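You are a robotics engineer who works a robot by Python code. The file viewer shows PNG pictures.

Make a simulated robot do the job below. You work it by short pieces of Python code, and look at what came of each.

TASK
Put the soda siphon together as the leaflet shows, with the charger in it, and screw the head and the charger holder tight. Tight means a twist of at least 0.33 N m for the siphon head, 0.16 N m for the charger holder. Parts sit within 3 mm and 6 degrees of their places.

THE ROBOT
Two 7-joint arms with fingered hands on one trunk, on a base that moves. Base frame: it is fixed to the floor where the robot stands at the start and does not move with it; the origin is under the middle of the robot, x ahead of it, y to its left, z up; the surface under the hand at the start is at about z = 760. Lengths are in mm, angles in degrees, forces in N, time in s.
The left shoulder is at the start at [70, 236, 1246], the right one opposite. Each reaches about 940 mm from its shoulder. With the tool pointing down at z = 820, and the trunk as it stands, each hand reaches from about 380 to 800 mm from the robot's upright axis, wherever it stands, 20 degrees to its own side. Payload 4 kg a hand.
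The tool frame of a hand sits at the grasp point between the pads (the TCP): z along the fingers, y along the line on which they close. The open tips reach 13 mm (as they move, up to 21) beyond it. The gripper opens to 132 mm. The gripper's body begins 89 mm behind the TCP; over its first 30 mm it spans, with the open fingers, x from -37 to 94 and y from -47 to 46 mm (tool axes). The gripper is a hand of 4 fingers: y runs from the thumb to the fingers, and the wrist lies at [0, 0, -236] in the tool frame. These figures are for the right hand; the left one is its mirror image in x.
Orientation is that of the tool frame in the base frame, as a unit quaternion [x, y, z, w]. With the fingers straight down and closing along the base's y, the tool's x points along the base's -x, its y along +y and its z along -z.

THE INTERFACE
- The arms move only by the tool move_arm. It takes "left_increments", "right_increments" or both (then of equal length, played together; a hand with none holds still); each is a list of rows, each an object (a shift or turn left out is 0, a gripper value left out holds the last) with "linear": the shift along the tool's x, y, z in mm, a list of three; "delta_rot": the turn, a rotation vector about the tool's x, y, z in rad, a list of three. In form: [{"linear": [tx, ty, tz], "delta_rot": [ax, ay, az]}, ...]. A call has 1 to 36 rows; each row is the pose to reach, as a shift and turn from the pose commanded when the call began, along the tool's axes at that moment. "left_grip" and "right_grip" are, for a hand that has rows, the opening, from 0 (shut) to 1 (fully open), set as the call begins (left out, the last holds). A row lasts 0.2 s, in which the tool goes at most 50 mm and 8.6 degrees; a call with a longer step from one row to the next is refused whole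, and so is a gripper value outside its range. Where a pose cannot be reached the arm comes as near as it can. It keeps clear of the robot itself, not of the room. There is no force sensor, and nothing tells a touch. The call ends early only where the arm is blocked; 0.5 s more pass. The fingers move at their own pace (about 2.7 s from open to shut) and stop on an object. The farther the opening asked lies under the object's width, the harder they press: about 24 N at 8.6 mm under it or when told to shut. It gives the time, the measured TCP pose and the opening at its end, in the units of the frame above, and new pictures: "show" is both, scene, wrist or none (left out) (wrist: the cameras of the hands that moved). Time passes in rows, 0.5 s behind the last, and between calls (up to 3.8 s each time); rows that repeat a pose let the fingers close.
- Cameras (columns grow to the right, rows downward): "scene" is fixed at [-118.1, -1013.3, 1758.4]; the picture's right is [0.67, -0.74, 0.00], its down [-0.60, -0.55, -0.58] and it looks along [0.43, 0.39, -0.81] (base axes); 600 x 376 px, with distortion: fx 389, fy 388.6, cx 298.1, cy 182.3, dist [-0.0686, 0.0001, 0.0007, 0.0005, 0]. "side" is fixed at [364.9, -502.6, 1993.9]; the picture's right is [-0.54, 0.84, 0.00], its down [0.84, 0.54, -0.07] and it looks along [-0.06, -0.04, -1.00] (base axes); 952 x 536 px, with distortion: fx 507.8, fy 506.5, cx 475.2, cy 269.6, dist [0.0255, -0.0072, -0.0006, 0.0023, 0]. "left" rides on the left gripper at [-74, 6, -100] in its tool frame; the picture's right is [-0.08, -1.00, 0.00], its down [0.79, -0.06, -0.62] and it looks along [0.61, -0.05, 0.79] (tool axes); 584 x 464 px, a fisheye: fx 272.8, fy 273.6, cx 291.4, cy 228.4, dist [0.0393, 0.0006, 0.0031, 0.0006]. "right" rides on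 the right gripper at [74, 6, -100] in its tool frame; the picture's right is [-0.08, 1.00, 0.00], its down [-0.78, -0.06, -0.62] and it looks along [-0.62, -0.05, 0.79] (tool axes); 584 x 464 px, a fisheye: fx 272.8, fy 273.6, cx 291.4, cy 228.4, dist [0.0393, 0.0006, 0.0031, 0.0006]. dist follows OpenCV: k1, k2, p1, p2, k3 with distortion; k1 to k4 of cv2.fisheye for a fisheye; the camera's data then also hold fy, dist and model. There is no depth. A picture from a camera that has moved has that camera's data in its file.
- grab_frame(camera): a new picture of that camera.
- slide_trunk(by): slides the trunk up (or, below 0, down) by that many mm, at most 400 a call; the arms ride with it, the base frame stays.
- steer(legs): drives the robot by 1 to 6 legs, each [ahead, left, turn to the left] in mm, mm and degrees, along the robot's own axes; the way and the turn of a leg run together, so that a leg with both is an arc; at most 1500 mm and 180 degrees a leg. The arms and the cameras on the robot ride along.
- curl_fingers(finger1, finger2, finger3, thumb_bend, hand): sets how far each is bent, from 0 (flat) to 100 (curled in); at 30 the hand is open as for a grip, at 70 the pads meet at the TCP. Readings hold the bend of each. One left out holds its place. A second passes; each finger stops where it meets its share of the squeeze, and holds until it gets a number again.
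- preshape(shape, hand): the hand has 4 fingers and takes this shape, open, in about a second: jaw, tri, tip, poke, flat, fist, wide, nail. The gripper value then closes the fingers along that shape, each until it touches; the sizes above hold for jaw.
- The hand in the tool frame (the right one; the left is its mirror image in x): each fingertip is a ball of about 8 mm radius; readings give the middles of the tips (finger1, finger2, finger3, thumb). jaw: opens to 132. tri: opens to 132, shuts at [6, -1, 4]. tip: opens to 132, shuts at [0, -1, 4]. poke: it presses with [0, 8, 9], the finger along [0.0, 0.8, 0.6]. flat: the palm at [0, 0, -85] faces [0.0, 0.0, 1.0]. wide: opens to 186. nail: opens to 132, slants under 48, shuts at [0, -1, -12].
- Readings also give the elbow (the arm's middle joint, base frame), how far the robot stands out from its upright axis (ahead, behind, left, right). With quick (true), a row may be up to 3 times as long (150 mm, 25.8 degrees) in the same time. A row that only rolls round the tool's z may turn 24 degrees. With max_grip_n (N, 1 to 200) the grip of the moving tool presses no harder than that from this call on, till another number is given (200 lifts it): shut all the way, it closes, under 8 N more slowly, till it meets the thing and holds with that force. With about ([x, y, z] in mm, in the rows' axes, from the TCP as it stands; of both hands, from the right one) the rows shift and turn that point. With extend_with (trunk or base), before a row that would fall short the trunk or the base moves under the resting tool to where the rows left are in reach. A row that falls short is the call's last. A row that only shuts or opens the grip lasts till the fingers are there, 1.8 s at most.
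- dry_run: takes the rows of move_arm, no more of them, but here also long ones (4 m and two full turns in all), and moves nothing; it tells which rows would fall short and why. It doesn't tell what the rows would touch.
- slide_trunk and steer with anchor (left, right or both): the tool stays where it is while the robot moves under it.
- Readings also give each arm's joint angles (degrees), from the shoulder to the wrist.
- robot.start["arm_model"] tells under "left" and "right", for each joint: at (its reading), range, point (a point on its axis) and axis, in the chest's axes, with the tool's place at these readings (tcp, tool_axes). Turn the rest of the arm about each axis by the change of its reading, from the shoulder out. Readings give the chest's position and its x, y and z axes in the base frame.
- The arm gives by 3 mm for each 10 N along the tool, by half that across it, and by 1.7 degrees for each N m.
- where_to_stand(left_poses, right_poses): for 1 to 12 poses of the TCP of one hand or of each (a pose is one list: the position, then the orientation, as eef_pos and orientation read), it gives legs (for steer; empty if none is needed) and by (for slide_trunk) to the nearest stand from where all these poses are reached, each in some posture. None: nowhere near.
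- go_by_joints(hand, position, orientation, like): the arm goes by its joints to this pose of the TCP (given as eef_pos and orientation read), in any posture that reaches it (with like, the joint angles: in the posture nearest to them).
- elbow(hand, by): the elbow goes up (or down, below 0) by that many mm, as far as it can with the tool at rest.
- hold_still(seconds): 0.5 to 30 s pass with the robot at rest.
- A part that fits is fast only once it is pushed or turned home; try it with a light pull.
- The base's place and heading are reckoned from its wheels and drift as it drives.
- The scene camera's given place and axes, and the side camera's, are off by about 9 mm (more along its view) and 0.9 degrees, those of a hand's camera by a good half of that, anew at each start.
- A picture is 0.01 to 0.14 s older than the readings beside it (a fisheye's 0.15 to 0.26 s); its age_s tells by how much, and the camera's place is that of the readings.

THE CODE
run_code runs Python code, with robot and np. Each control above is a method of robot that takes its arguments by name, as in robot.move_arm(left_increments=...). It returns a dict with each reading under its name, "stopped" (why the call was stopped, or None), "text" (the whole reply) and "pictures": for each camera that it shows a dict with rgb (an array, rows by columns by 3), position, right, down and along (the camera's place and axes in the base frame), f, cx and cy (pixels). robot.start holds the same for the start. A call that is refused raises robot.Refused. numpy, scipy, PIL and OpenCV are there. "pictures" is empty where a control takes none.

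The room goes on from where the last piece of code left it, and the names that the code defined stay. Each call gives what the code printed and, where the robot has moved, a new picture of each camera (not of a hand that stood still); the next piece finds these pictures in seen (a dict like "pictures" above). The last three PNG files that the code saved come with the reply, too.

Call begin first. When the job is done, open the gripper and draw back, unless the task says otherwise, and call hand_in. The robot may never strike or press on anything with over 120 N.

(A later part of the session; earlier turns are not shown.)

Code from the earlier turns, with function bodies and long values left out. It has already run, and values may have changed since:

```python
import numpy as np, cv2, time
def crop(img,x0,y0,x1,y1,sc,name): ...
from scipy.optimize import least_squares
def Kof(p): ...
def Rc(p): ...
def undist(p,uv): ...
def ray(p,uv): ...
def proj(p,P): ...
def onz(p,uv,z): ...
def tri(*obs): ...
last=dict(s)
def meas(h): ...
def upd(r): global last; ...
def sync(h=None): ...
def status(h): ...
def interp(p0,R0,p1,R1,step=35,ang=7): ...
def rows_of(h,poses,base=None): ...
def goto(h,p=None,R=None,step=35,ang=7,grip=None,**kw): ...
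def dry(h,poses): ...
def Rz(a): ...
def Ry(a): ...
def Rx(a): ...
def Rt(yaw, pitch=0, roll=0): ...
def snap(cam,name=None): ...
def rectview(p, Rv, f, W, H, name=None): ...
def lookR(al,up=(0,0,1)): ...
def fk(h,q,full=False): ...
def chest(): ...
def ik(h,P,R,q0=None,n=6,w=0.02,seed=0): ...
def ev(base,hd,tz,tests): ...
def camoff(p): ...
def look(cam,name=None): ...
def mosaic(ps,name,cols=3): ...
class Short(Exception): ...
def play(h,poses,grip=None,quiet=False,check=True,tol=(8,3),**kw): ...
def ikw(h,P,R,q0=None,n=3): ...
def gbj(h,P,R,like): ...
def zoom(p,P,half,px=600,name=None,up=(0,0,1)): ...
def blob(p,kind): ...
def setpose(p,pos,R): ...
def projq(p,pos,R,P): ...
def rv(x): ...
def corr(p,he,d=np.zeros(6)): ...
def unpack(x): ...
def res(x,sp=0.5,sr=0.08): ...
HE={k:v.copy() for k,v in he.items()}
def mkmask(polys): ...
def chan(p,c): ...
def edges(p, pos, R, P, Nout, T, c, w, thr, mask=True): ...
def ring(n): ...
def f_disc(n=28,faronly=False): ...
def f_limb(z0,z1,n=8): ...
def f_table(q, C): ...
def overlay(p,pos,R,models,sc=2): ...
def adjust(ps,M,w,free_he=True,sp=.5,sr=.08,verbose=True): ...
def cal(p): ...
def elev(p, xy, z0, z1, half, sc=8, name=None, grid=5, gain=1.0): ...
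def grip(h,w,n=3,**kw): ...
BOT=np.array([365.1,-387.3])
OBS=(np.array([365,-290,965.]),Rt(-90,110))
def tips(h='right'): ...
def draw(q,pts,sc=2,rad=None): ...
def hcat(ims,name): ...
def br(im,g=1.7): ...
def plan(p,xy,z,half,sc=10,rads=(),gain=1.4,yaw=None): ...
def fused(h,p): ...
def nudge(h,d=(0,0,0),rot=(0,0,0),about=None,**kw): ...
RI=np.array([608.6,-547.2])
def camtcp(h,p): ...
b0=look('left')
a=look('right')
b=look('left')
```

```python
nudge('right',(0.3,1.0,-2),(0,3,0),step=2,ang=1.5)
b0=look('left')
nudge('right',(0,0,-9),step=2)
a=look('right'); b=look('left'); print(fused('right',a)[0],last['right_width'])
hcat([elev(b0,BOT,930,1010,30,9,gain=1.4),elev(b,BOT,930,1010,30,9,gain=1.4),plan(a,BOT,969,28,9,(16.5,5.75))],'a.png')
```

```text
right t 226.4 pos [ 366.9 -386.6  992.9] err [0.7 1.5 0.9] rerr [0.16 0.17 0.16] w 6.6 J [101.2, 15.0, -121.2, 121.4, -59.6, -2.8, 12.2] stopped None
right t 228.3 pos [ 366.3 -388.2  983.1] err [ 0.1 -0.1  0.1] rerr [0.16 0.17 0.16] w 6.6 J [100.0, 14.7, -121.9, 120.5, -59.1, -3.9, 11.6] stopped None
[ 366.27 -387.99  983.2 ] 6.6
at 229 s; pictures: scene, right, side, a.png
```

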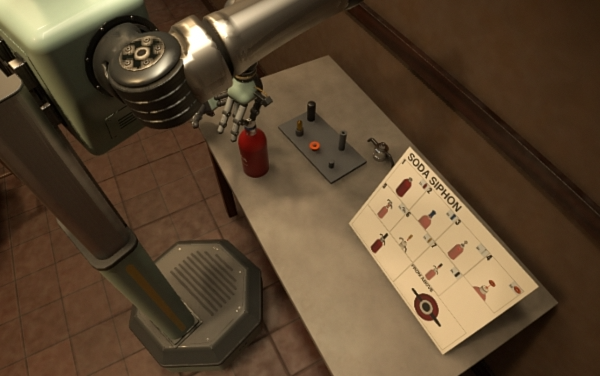

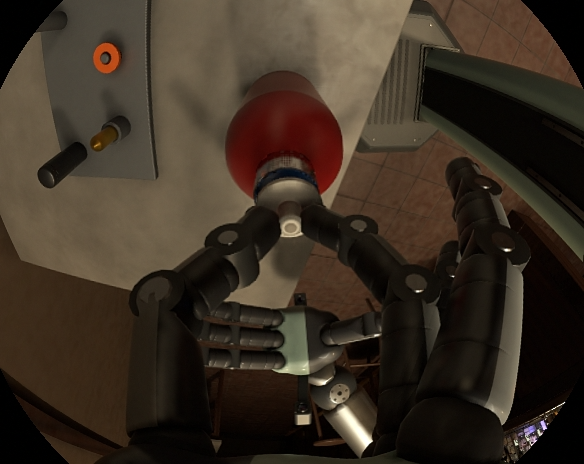

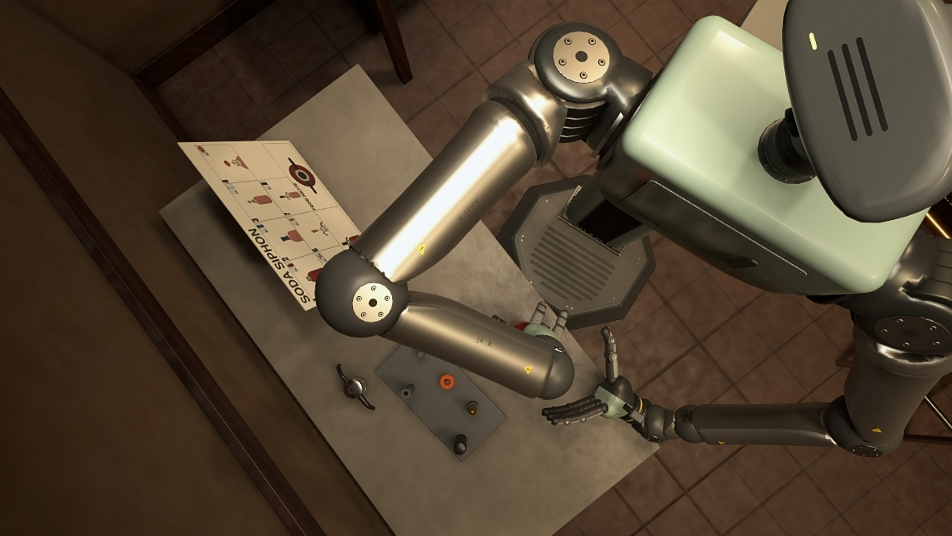

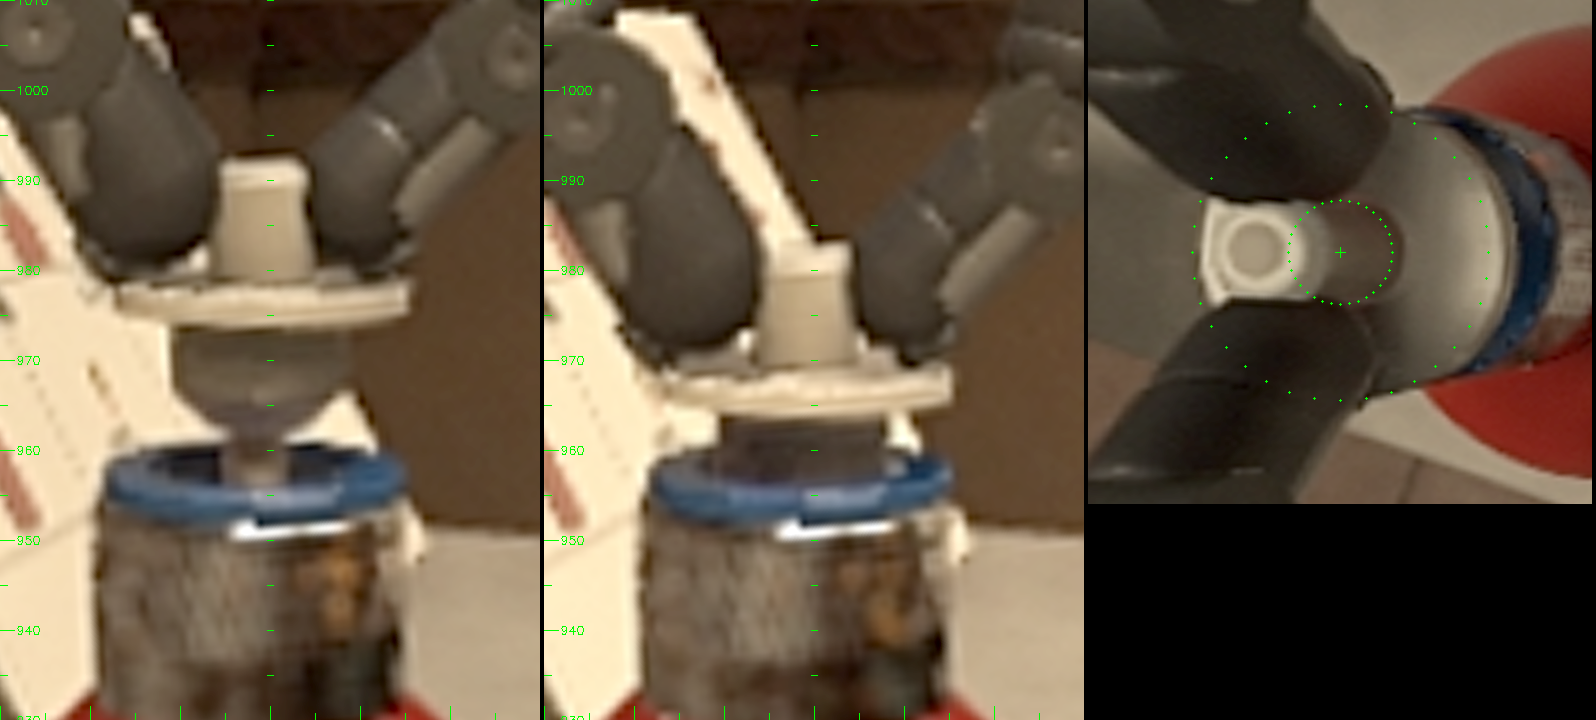

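```python
nudge('right',(0.3,0.3,-7.3),step=2)
b0=look('left')
grip('right',30,n=2)
nudge('right',(0,0,25),step=8)
a=look('right'); b=look('left'); print(fused('right',a)[0],last['right_width'])
hcat([elev(b0,BOT,930,1000,30,9,gain=1.4),elev(b,BOT,930,1000,30,9,gain=1.4),plan(a,BOT,960.5,28,9,(16.5,5.75))],'a.png')
```

```text
right t 230.3 pos [ 367.1 -388.9  976. ] err [ 0.6 -1.1  0.3] rerr [0.16 0.17 0.16] w 6.6 J [99.1, 14.5, -122.4, 119.8, -58.8, -4.6, 11.1] stopped None
right grip 30 -> 30.4 tip [3.0, 61.0, 1.0, 61.0] [[22.3, 99.6, -9.9], [-0.2, 23.6, 5.0], [-23.2, 100.7, -11.3], [-0.4, -23.7, 2.9]]
right t 234.0 pos [ 368.3 -388.6  999.1] err [ 1.8 -0.8 -1.6] rerr [0.24 0.09 0.08] w 30.4 J [102.7, 15.0, -120.9, 122.0, -59.5, -1.6, 12.8] stopped None
[ 367.56 -388.33  999.52] 30.4
at 235 s; pictures: scene, right, side, a.png
```

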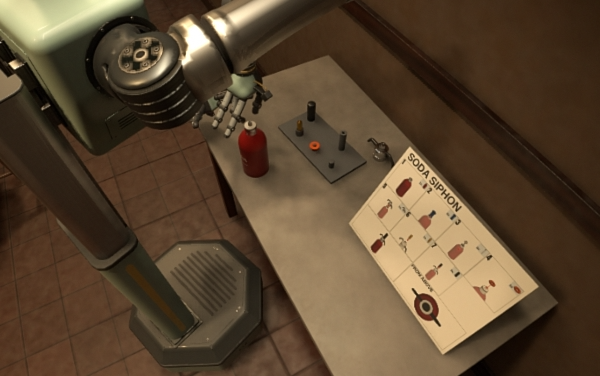

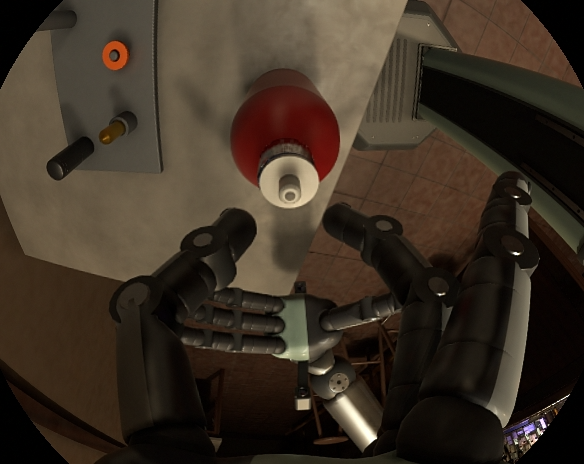

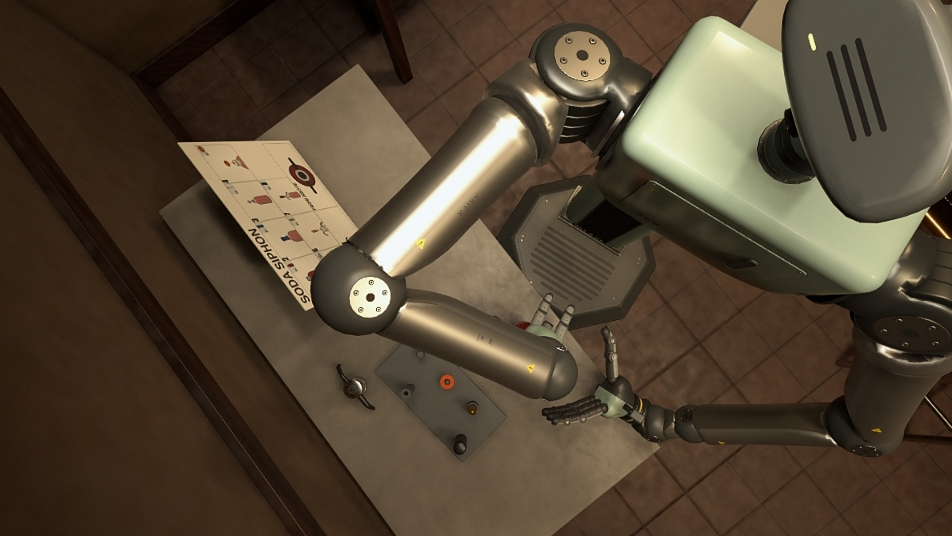

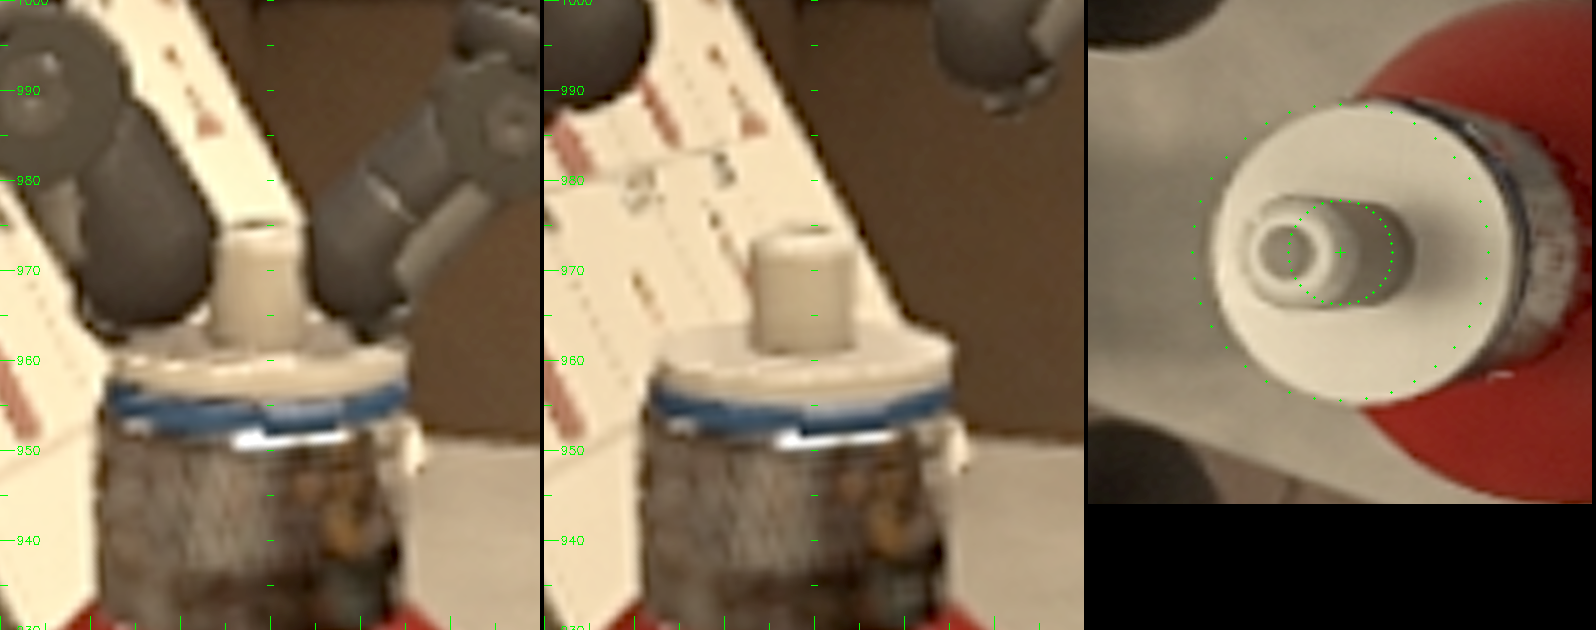

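```python
GA=np.array([545.5,-482.4]); RG=Rt(90)@Rx(-2.7)
grip('right',46,n=1)
goto('right',[BOT[0]+2,BOT[1],1020],RG)
goto('right',[GA[0],GA[1],1000],RG)
goto('right',[GA[0],GA[1],815],RG,step=25)
def fitdisc(p,q0,c,thr=8,fix=(),faronly=False,w=3,n=48,mask=None):
    pos,R=corr(p if 'pos0' in p else (cal(p) and p),HE[p['cam']]); f=f_disc(n,faronly); q=np.array(q0,float); free=[i for i in range(5) if i not in fix]
    for it in range(3):
        P,N,T,v=f(q,pos); ok,uv,nn=edges(p,pos,R,P,N,T,c,w if it==0 else 2,thr,mask=mask); ok&=v
        def rs(x):
            qq=q.copy(); qq[free]=x; return ((projq(p,pos,R,f(qq,pos)[0])-uv)*nn).sum(1)[ok]
        o=least_squares(rs,q[free],loss='cauchy',f_scale=.3); q[free]=o.x
    return q,int(ok.sum()),float(np.median(abs(o.fun)))
a=look('right'); print(fused('right',a)[0],camtcp('right',a)[0])
print(fitdisc(a,[*GA,16.2,791.6,3.3],'or',fix=(3,),w=5)); print(fitdisc(a,[*GA,16.2,791.6,3.3],'or',fix=(2,4),w=5))
hcat([plan(a,GA,791.6,30,12,(16.2,6.5)),elev(a,GA,760,830,30,10)],'a.png')
```

```text
right grip 46 -> 45.8 tip [4.0, 56.0, 2.0, 56.0] [[23.0, 97.6, -9.0], [0.5, 31.1, 5.3], [-23.2, 100.7, -11.3], [0.3, -32.1, 2.5]]
right t 236.5 pos [ 367.2 -386.9 1020.1] err [0.1 0.4 0.1] rerr [-0.24 -0.19  0.17] w 46.2 J [104.8, 15.6, -119.1, 123.0, -61.0, 1.3, 13.6] stopped None
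right t 238.3 pos [ 544.4 -482.7 1000. ] err [-1.1 -0.3  0. ] rerr [-0.16 -0.11  0.17] w 46.3 J [102.6, 22.7, -126.1, 91.9, -59.5, 12.8, -21.6] stopped None
right t 240.4 pos [ 547.5 -482.8  815.2] err [ 2.  -0.4  0.2] rerr [-0.24 -0.03  0.17] w 46.3 J [79.1, 14.9, -128.1, 68.1, -49.5, 6.1, -31.6] stopped None
[ 546.66 -482.54  815.13] [ 545.72 -482.19  814.76]
(array([ 544.51, -482.33,   16.48,  791.6 ,   -0.25]), 48, 0.08694547479036968)
(array([ 544.61, -479.54,   16.2 ,  788.74,    3.3 ]), 48, 0.3328952211188244)
at 241 s; pictures: scene, right, side, a.png
```

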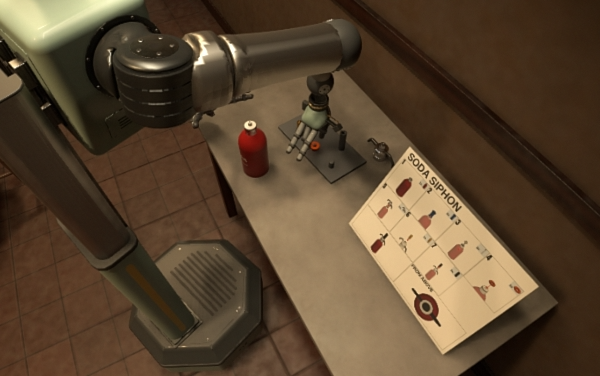

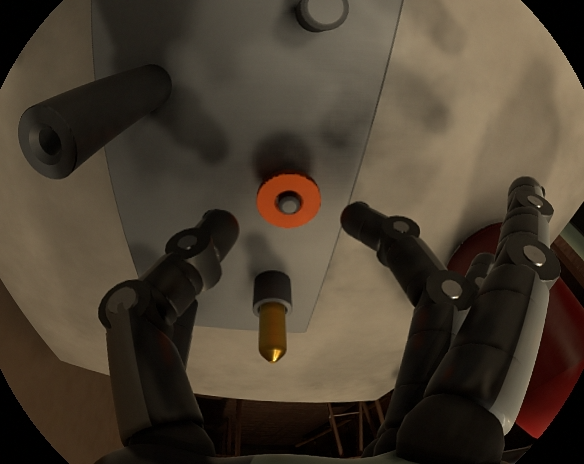

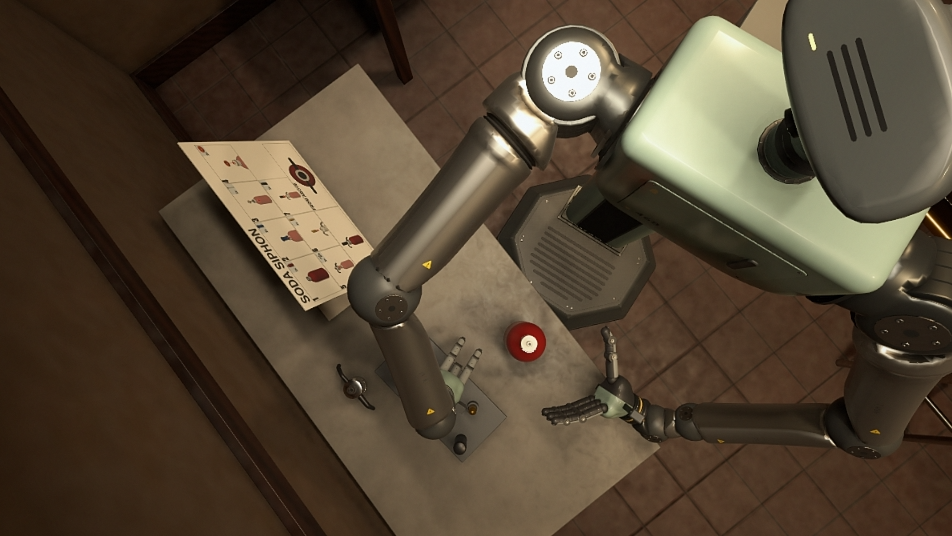

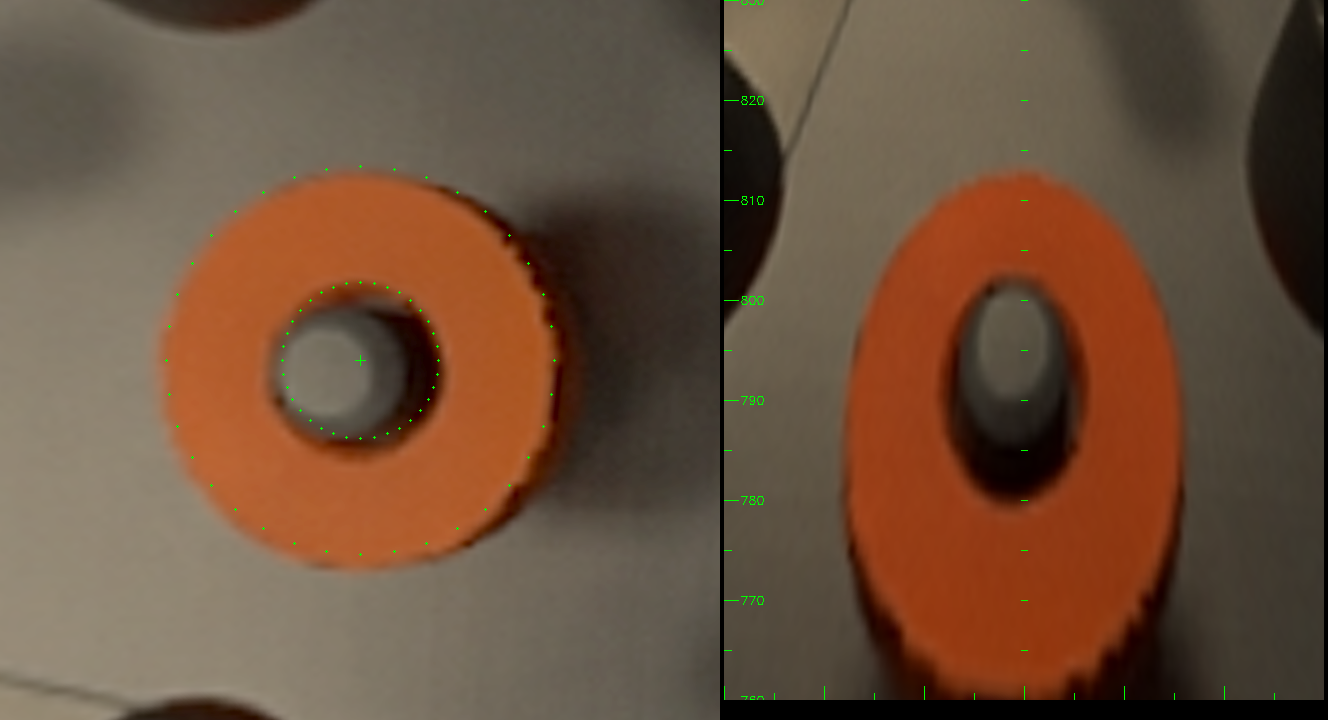

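```python
nudge('right',(-0.7,0,-21.2),step=4)
grip('right',39,n=1)
a=look('right'); Pc,Rcam=camtcp('right',a); print(fused('right',a)[0],Pc)
q=fitdisc(a,[*GA,16.5,791.6,0],'or',fix=(3,4),w=5); print(q, Rcam.T@(np.r_[q[0][:2],789.6]-Pc))
q=fitdisc(a,[*GA,16.5,791.6,0],'or',fix=(2,4),w=5); print(q, Rcam.T@(np.r_[q[0][:2],q[0][3]-2]-Pc))
b=look('left')
hcat([plan(a,GA,789.6,42,9,(16.5,7)),elev(b,GA,760,830,45,9)],'a.png')
```

```text
right t 242.4 pos [ 544.3 -482.2  792.9] err [-0.5  0.2 -0.9] rerr [-0.16 -0.11  0.08] w 46.3 J [76.5, 13.7, -128.7, 64.7, -48.0, 6.1, -32.6] stopped None
right grip 39 -> 38.6 tip [2.0, 59.0, 3.0, 58.0] [[23.2, 102.1, -12.9], [-0.8, 27.2, 4.9], [-22.4, 100.5, -10.0], [-0.2, -27.9, 4.0]]
[ 544.43 -481.91  793.53] [ 544.56 -481.41  793.86]
(array([ 545.83, -480.87,   16.52,  791.6 ,    0.  ]), 48, 0.11452362911732697) [-0.56 -1.46  4.2 ]
(array([ 545.82, -480.98,   16.5 ,  791.74,    0.  ]), 48, 0.11452358620329894) [-0.45 -1.45  4.07]
at 244 s; pictures: scene, right, side, a.png
```

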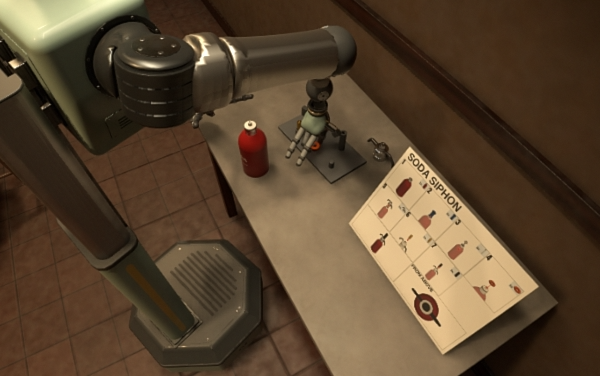

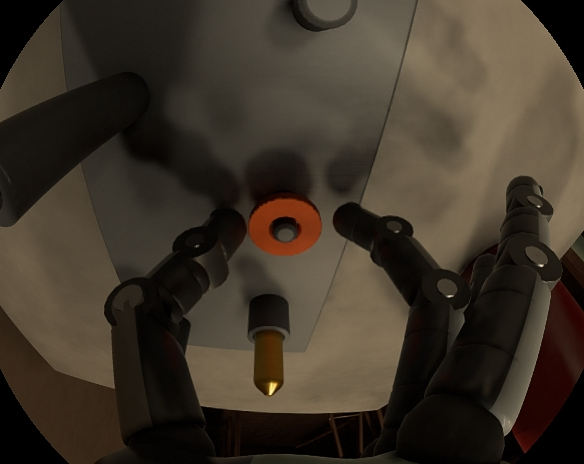

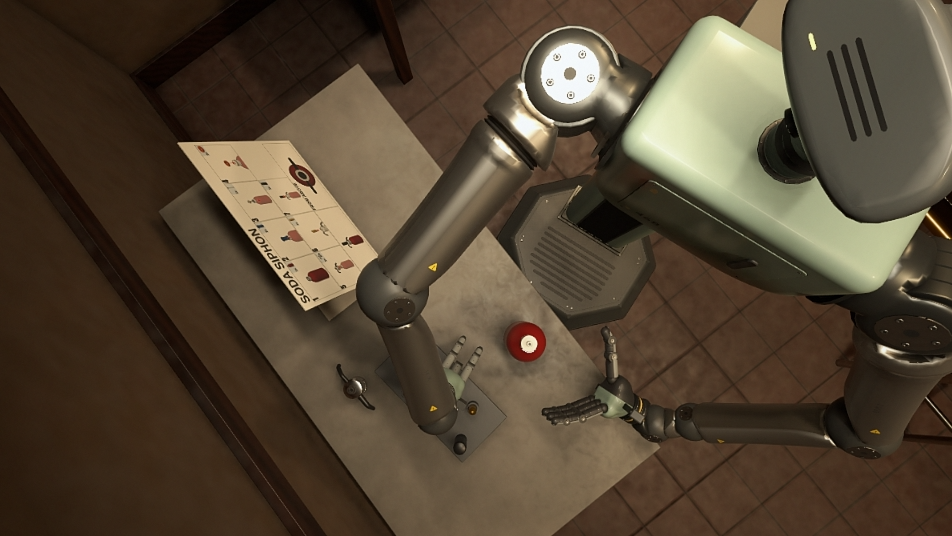

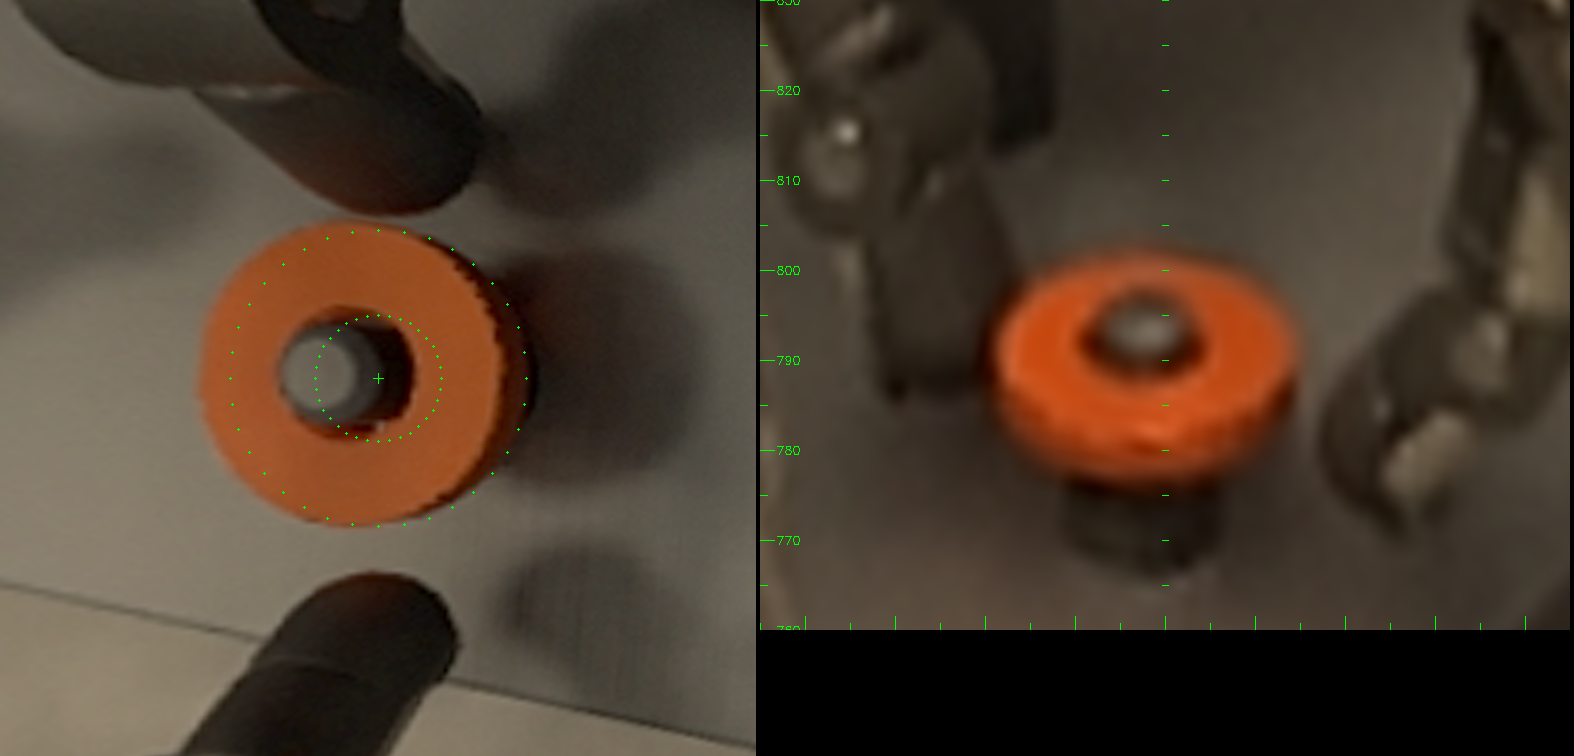

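```python
nudge('right',(1.9,0.4,-0.3),step=3)
a0=look('right'); Pc,Rcam=camtcp('right',a0); print(fused('right',a0)[0],Pc)
q=fitdisc(a0,[*GA,16.5,791.6,0],'or',fix=(2,4),w=5); print(q, Rcam.T@(np.r_[q[0][:2],q[0][3]-2.5]-Pc))
grip('right',0,n=5,max_grip_n=4)
a1=look('right')
nudge('right',(0,0,14),step=3)
a=look('right'); b=look('left'); print(last['right_width'])
def cz(x,box=(225,170,355,280),f=4): return br(cv2.resize(x['rgb'][box[1]:box[3],box[0]:box[2]],None,fx=f,fy=f,interpolation=cv2.INTER_CUBIC),1.4)
hcat([np.vstack([cz(a0),cz(a1)]),cz(a),elev(b,GA,760,830,45,9)],'a.png')
```

```text
right t 244.9 pos [ 545.6 -482.4  793.6] err [-1.1 -0.4  0.1] rerr [-0.16 -0.11  0.08] w 38.6 J [76.4, 13.4, -128.7, 64.2, -48.0, 6.4, -32.7] stopped None
[ 545.43 -482.08  793.31] [ 545.16 -481.86  792.93]
(array([ 544.69, -482.42,   16.5 ,  791.13,    0.  ]), 48, 0.09966699720627886) [0.53 0.28 4.32]
right grip 0 -> 28.2 tip [15.0, 61.0, 17.0, 62.0] [[22.7, 90.4, -3.4], [-0.2, 23.0, 5.7], [-23.1, 87.5, -2.5], [-0.4, -23.3, 4.4]]
right t 249.0 pos [ 546.  -481.3  806.7] err [-0.7  0.7 -0.8] rerr [-0.16 -0.11  0.08] w 28.2 J [78.0, 14.4, -128.1, 66.6, -49.1, 6.1, -32.2] stopped None
28.2
at 250 s; pictures: scene, right, side, a.png
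```

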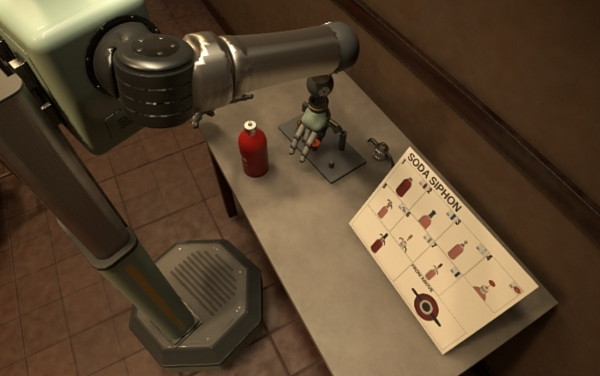

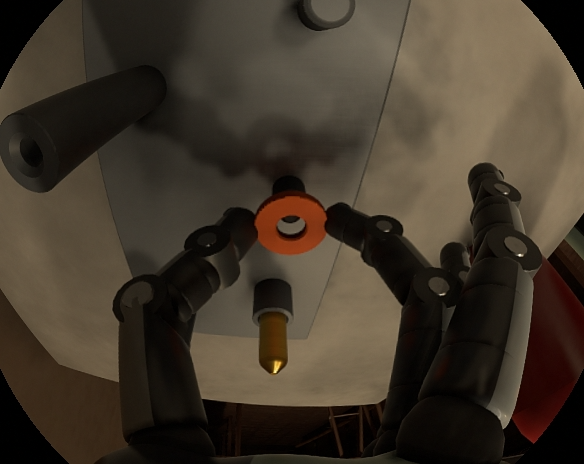

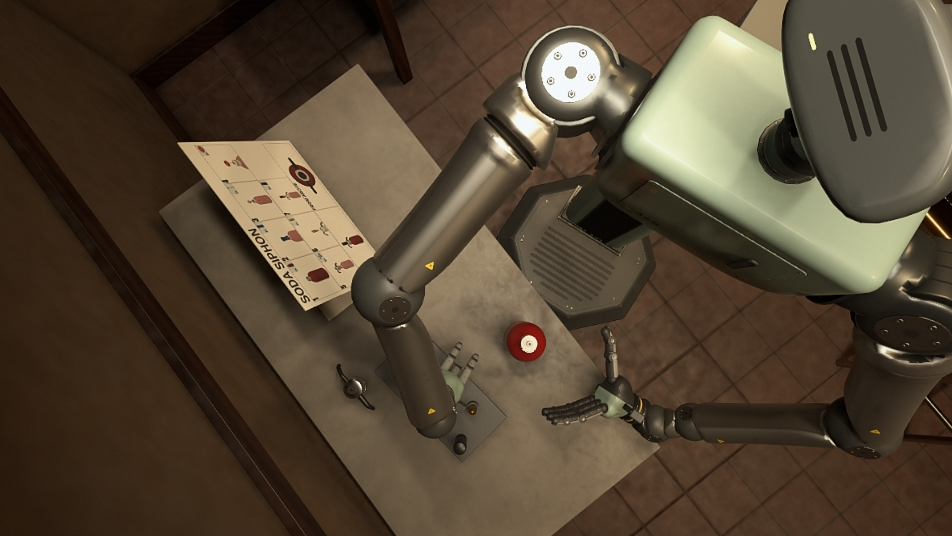

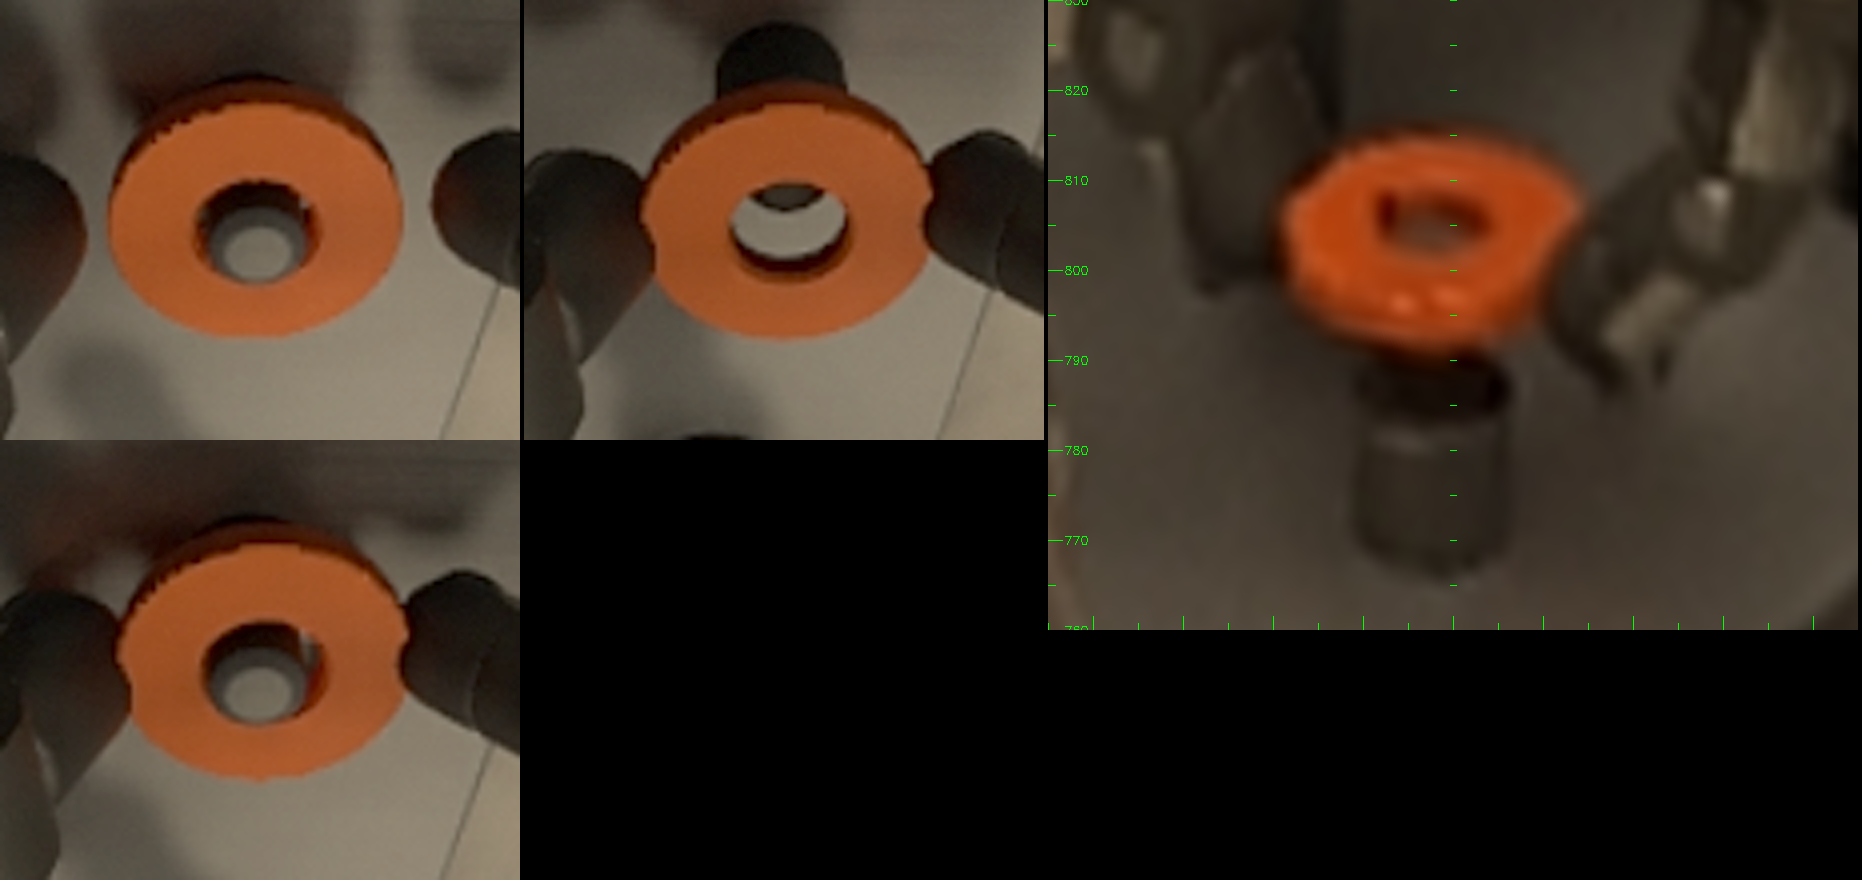

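```python
goto('right',[GA[0],GA[1],1005],RG,step=25)
goto('right',[BOT[0]+.5,BOT[1]-1.5,1005],RG,step=25)
nudge('right',(0,0,-19),step=6)
a=look('right'); b=look('left'); Pc,Rcam=camtcp('right',a); print(fused('right',a)[0],Pc,last['right_width'])
q=fitdisc(a,[*Pc[:2],16.5,Pc[2]-2,0],'or',fix=(2,4),w=5); print(q, Rcam.T@(np.r_[q[0][:2],q[0][3]-2.5]-Pc))
hcat([elev(b,BOT,940,1010,32,9,gain=1.4),plan(a,BOT,960.7,30,10,(16.5,5.75)),plan(a,BOT,q[0][3],30,10,(16.5,7.1))],'a.png')
```

```text
right t 252.1 pos [ 545.5 -482.2 1004.4] err [ 0.   0.2 -0.6] rerr [ 0.   -0.27  0.16] w 27.9 J [98.7, 25.0, -118.7, 90.8, -66.0, 9.6, -24.5] stopped None
right t 254.3 pos [ 365.1 -388.  1003.2] err [-0.5  0.8 -1.8] rerr [ 0.08 -0.03 -0.  ] w 27.9 J [95.7, 18.5, -113.0, 121.2, -68.4, -3.5, 10.6] stopped None
right t 255.6 pos [ 365.2 -387.2  986.2] err [-0.4  1.6  0.2] rerr [0.08 0.3  0.16] w 27.9 J [93.6, 18.1, -114.3, 119.6, -67.4, -5.5, 9.3] stopped None
[ 365.49 -387.41  985.69] [ 365.39 -387.72  984.97] 27.9
(array([ 363.91, -388.35,   16.5 ,  983.78,    0.  ]), 42, 0.11683627641272565) [0.65 1.29 3.76]
at 257 s; pictures: scene, right, side, a.png
```

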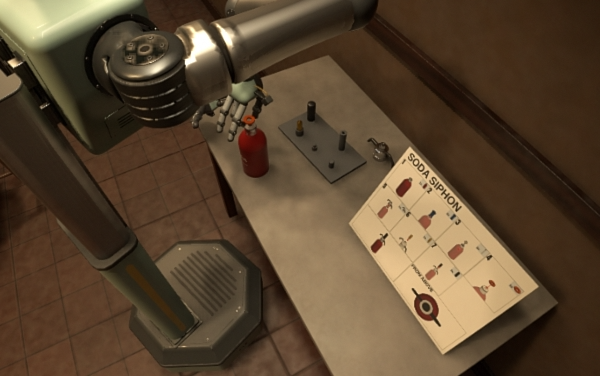

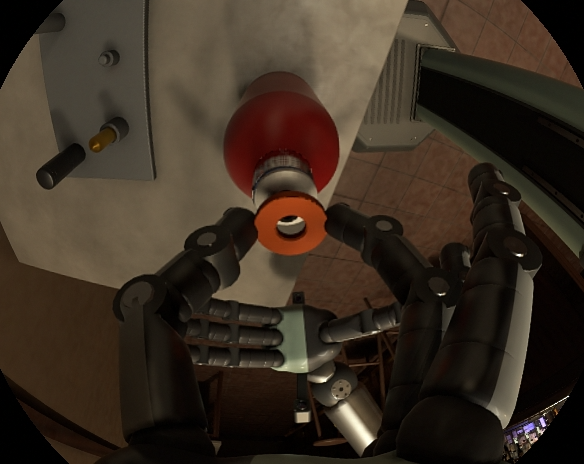

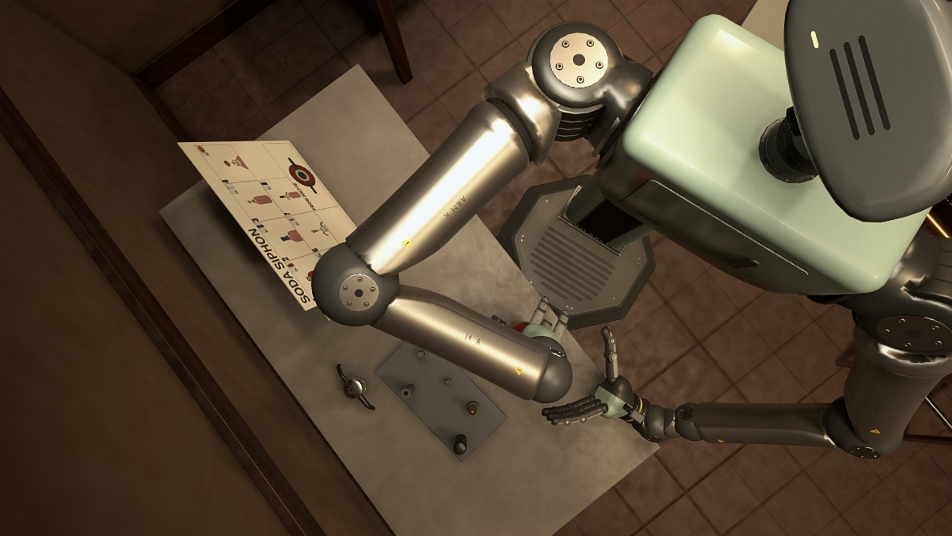

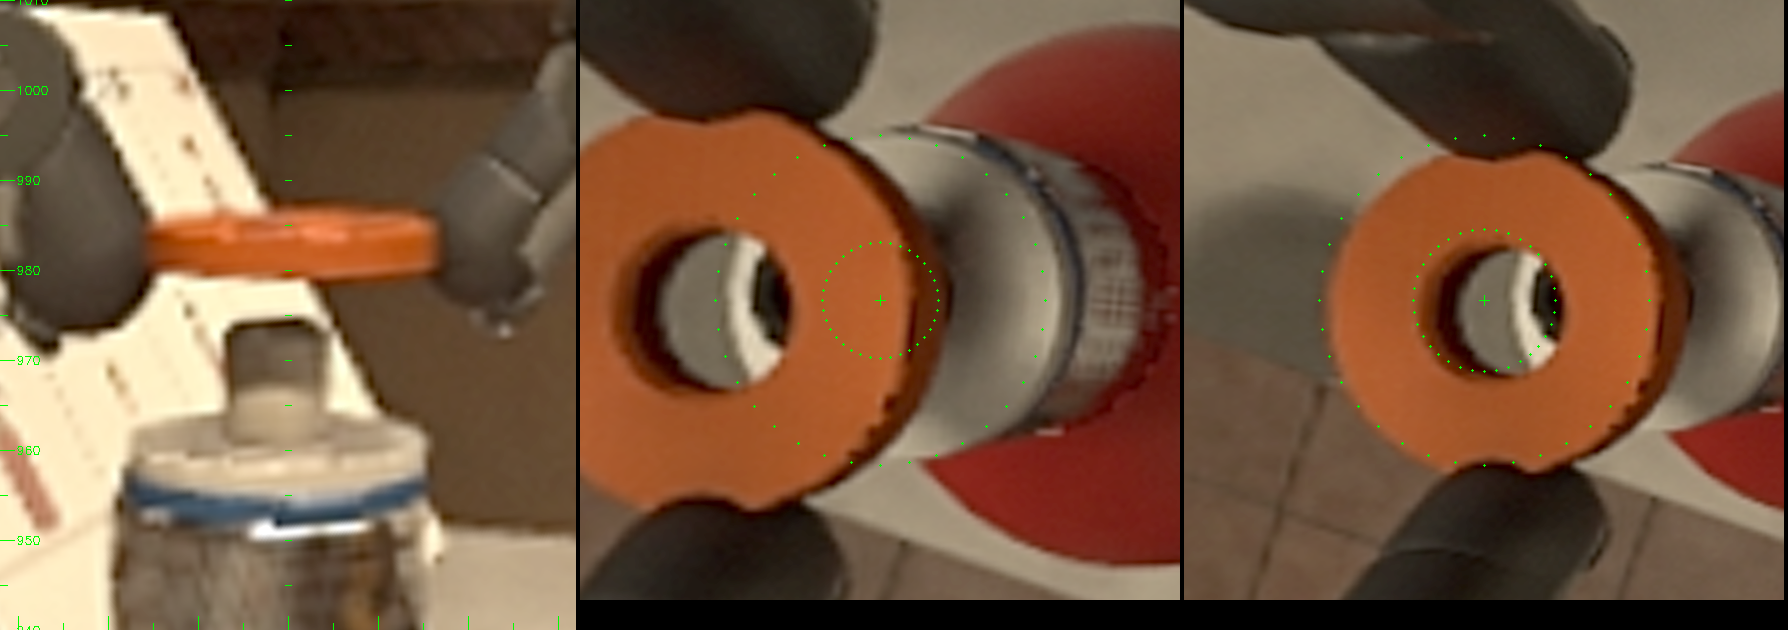

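```python
nudge('right',(1.7,0.2,-4),step=2)
a0=look('right'); b0=look('left'); Pc,Rcam=camtcp('right',a0); print(fused('right',a0)[0])
q=fitdisc(a0,[*Pc[:2],16.5,Pc[2]-2,0],'or',fix=(2,4),w=5); print(q)
hcat([elev(b0,BOT,940,1010,32,9,gain=1.4),plan(a0,BOT,960.7,30,10,(16.5,5.75)),plan(a0,BOT,974.3,30,10,(5,3))],'a.png')
```

```text
right t 257.6 pos [ 369.2 -389.2  982.9] err [ 1.9 -0.6  0.9] rerr [0.08 0.3  0.16] w 27.9 J [93.1, 18.1, -114.6, 118.7, -67.1, -5.8, 8.4] stopped None
[ 368.68 -388.9   982.31]
(array([ 366.67, -389.37,   16.5 ,  980.45,    0.  ]), 42, 0.12658013405014795)
at 259 s; pictures: scene, right, side, a.png
```

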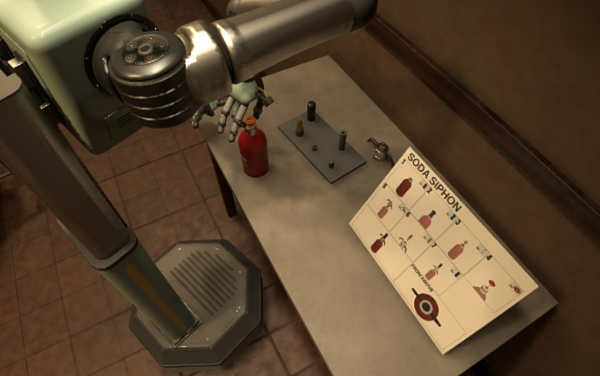

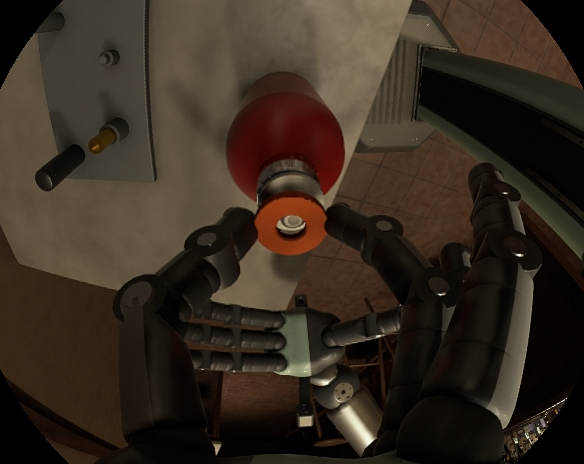

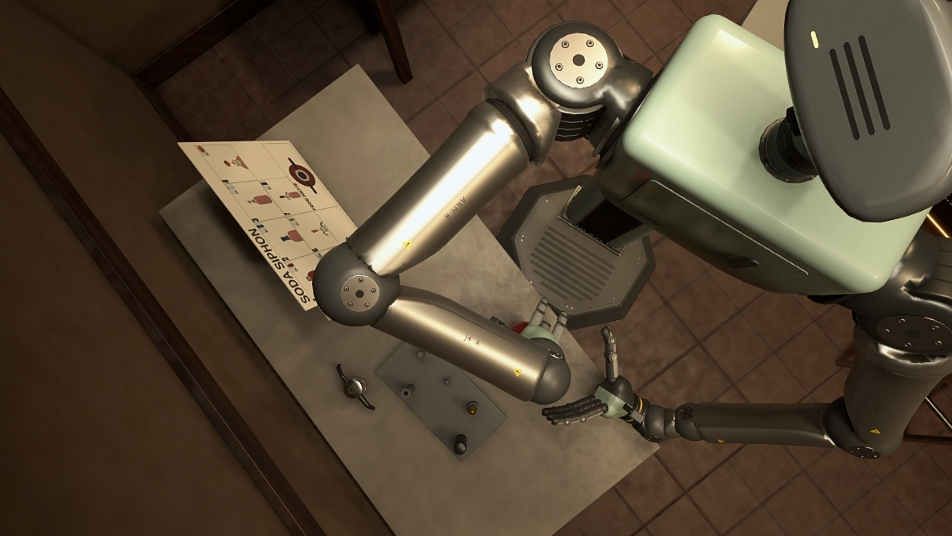

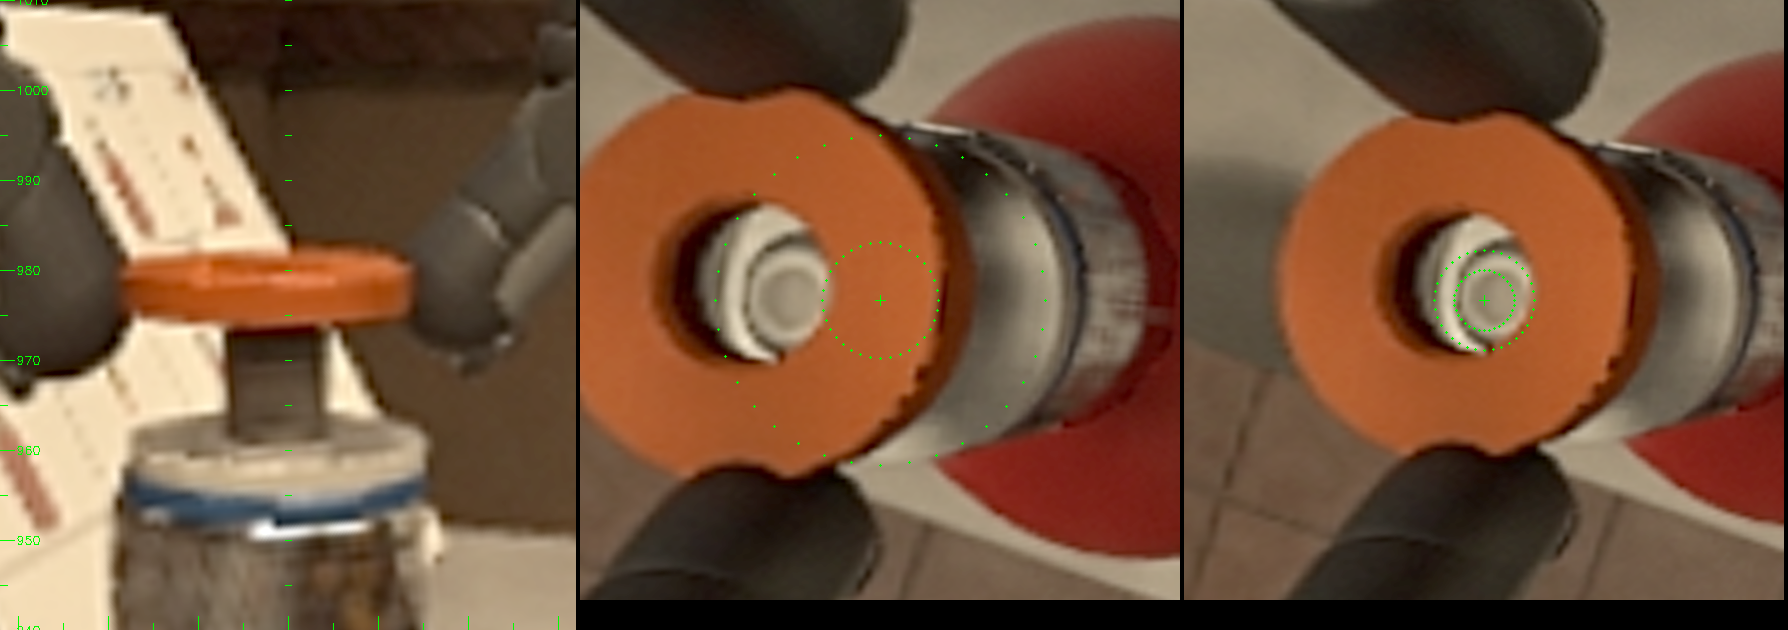

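```python
nudge('right',(-0.7,0.9,-1),step=2)
nudge('right',(0,0,-4.5),step=1.5)
a0=look('right'); b0=look('left'); Pc,Rcam=camtcp('right',a0); print(fused('right',a0)[0])
q=fitdisc(a0,[*Pc[:2],16.5,Pc[2]-2,0],'or',fix=(2,4),w=5); print(q)
hcat([elev(b0,BOT,940,1010,32,9,gain=1.4),plan(a0,BOT,974.3,30,10,(5,3))],'a.png')
```

```text
right t 259.0 pos [ 367.1 -387.1  980.5] err [ 0.5  0.6 -0.5] rerr [0.08 0.3  0.16] w 27.9 J [93.0, 17.8, -114.6, 118.6, -67.1, -5.9, 8.7] stopped None
right t 259.9 pos [ 367.8 -388.6  976. ] err [ 1.2 -0.9 -0.5] rerr [0.08 0.3  0.16] w 27.9 J [92.5, 17.7, -114.9, 118.2, -66.8, -6.3, 8.3] stopped None
[ 367.54 -387.52  976.34]
(array([ 365.79, -387.08,   16.5 ,  975.33,    0.  ]), 43, 0.12226322268326797)
at 261 s; pictures: scene, right, side, a.png
```

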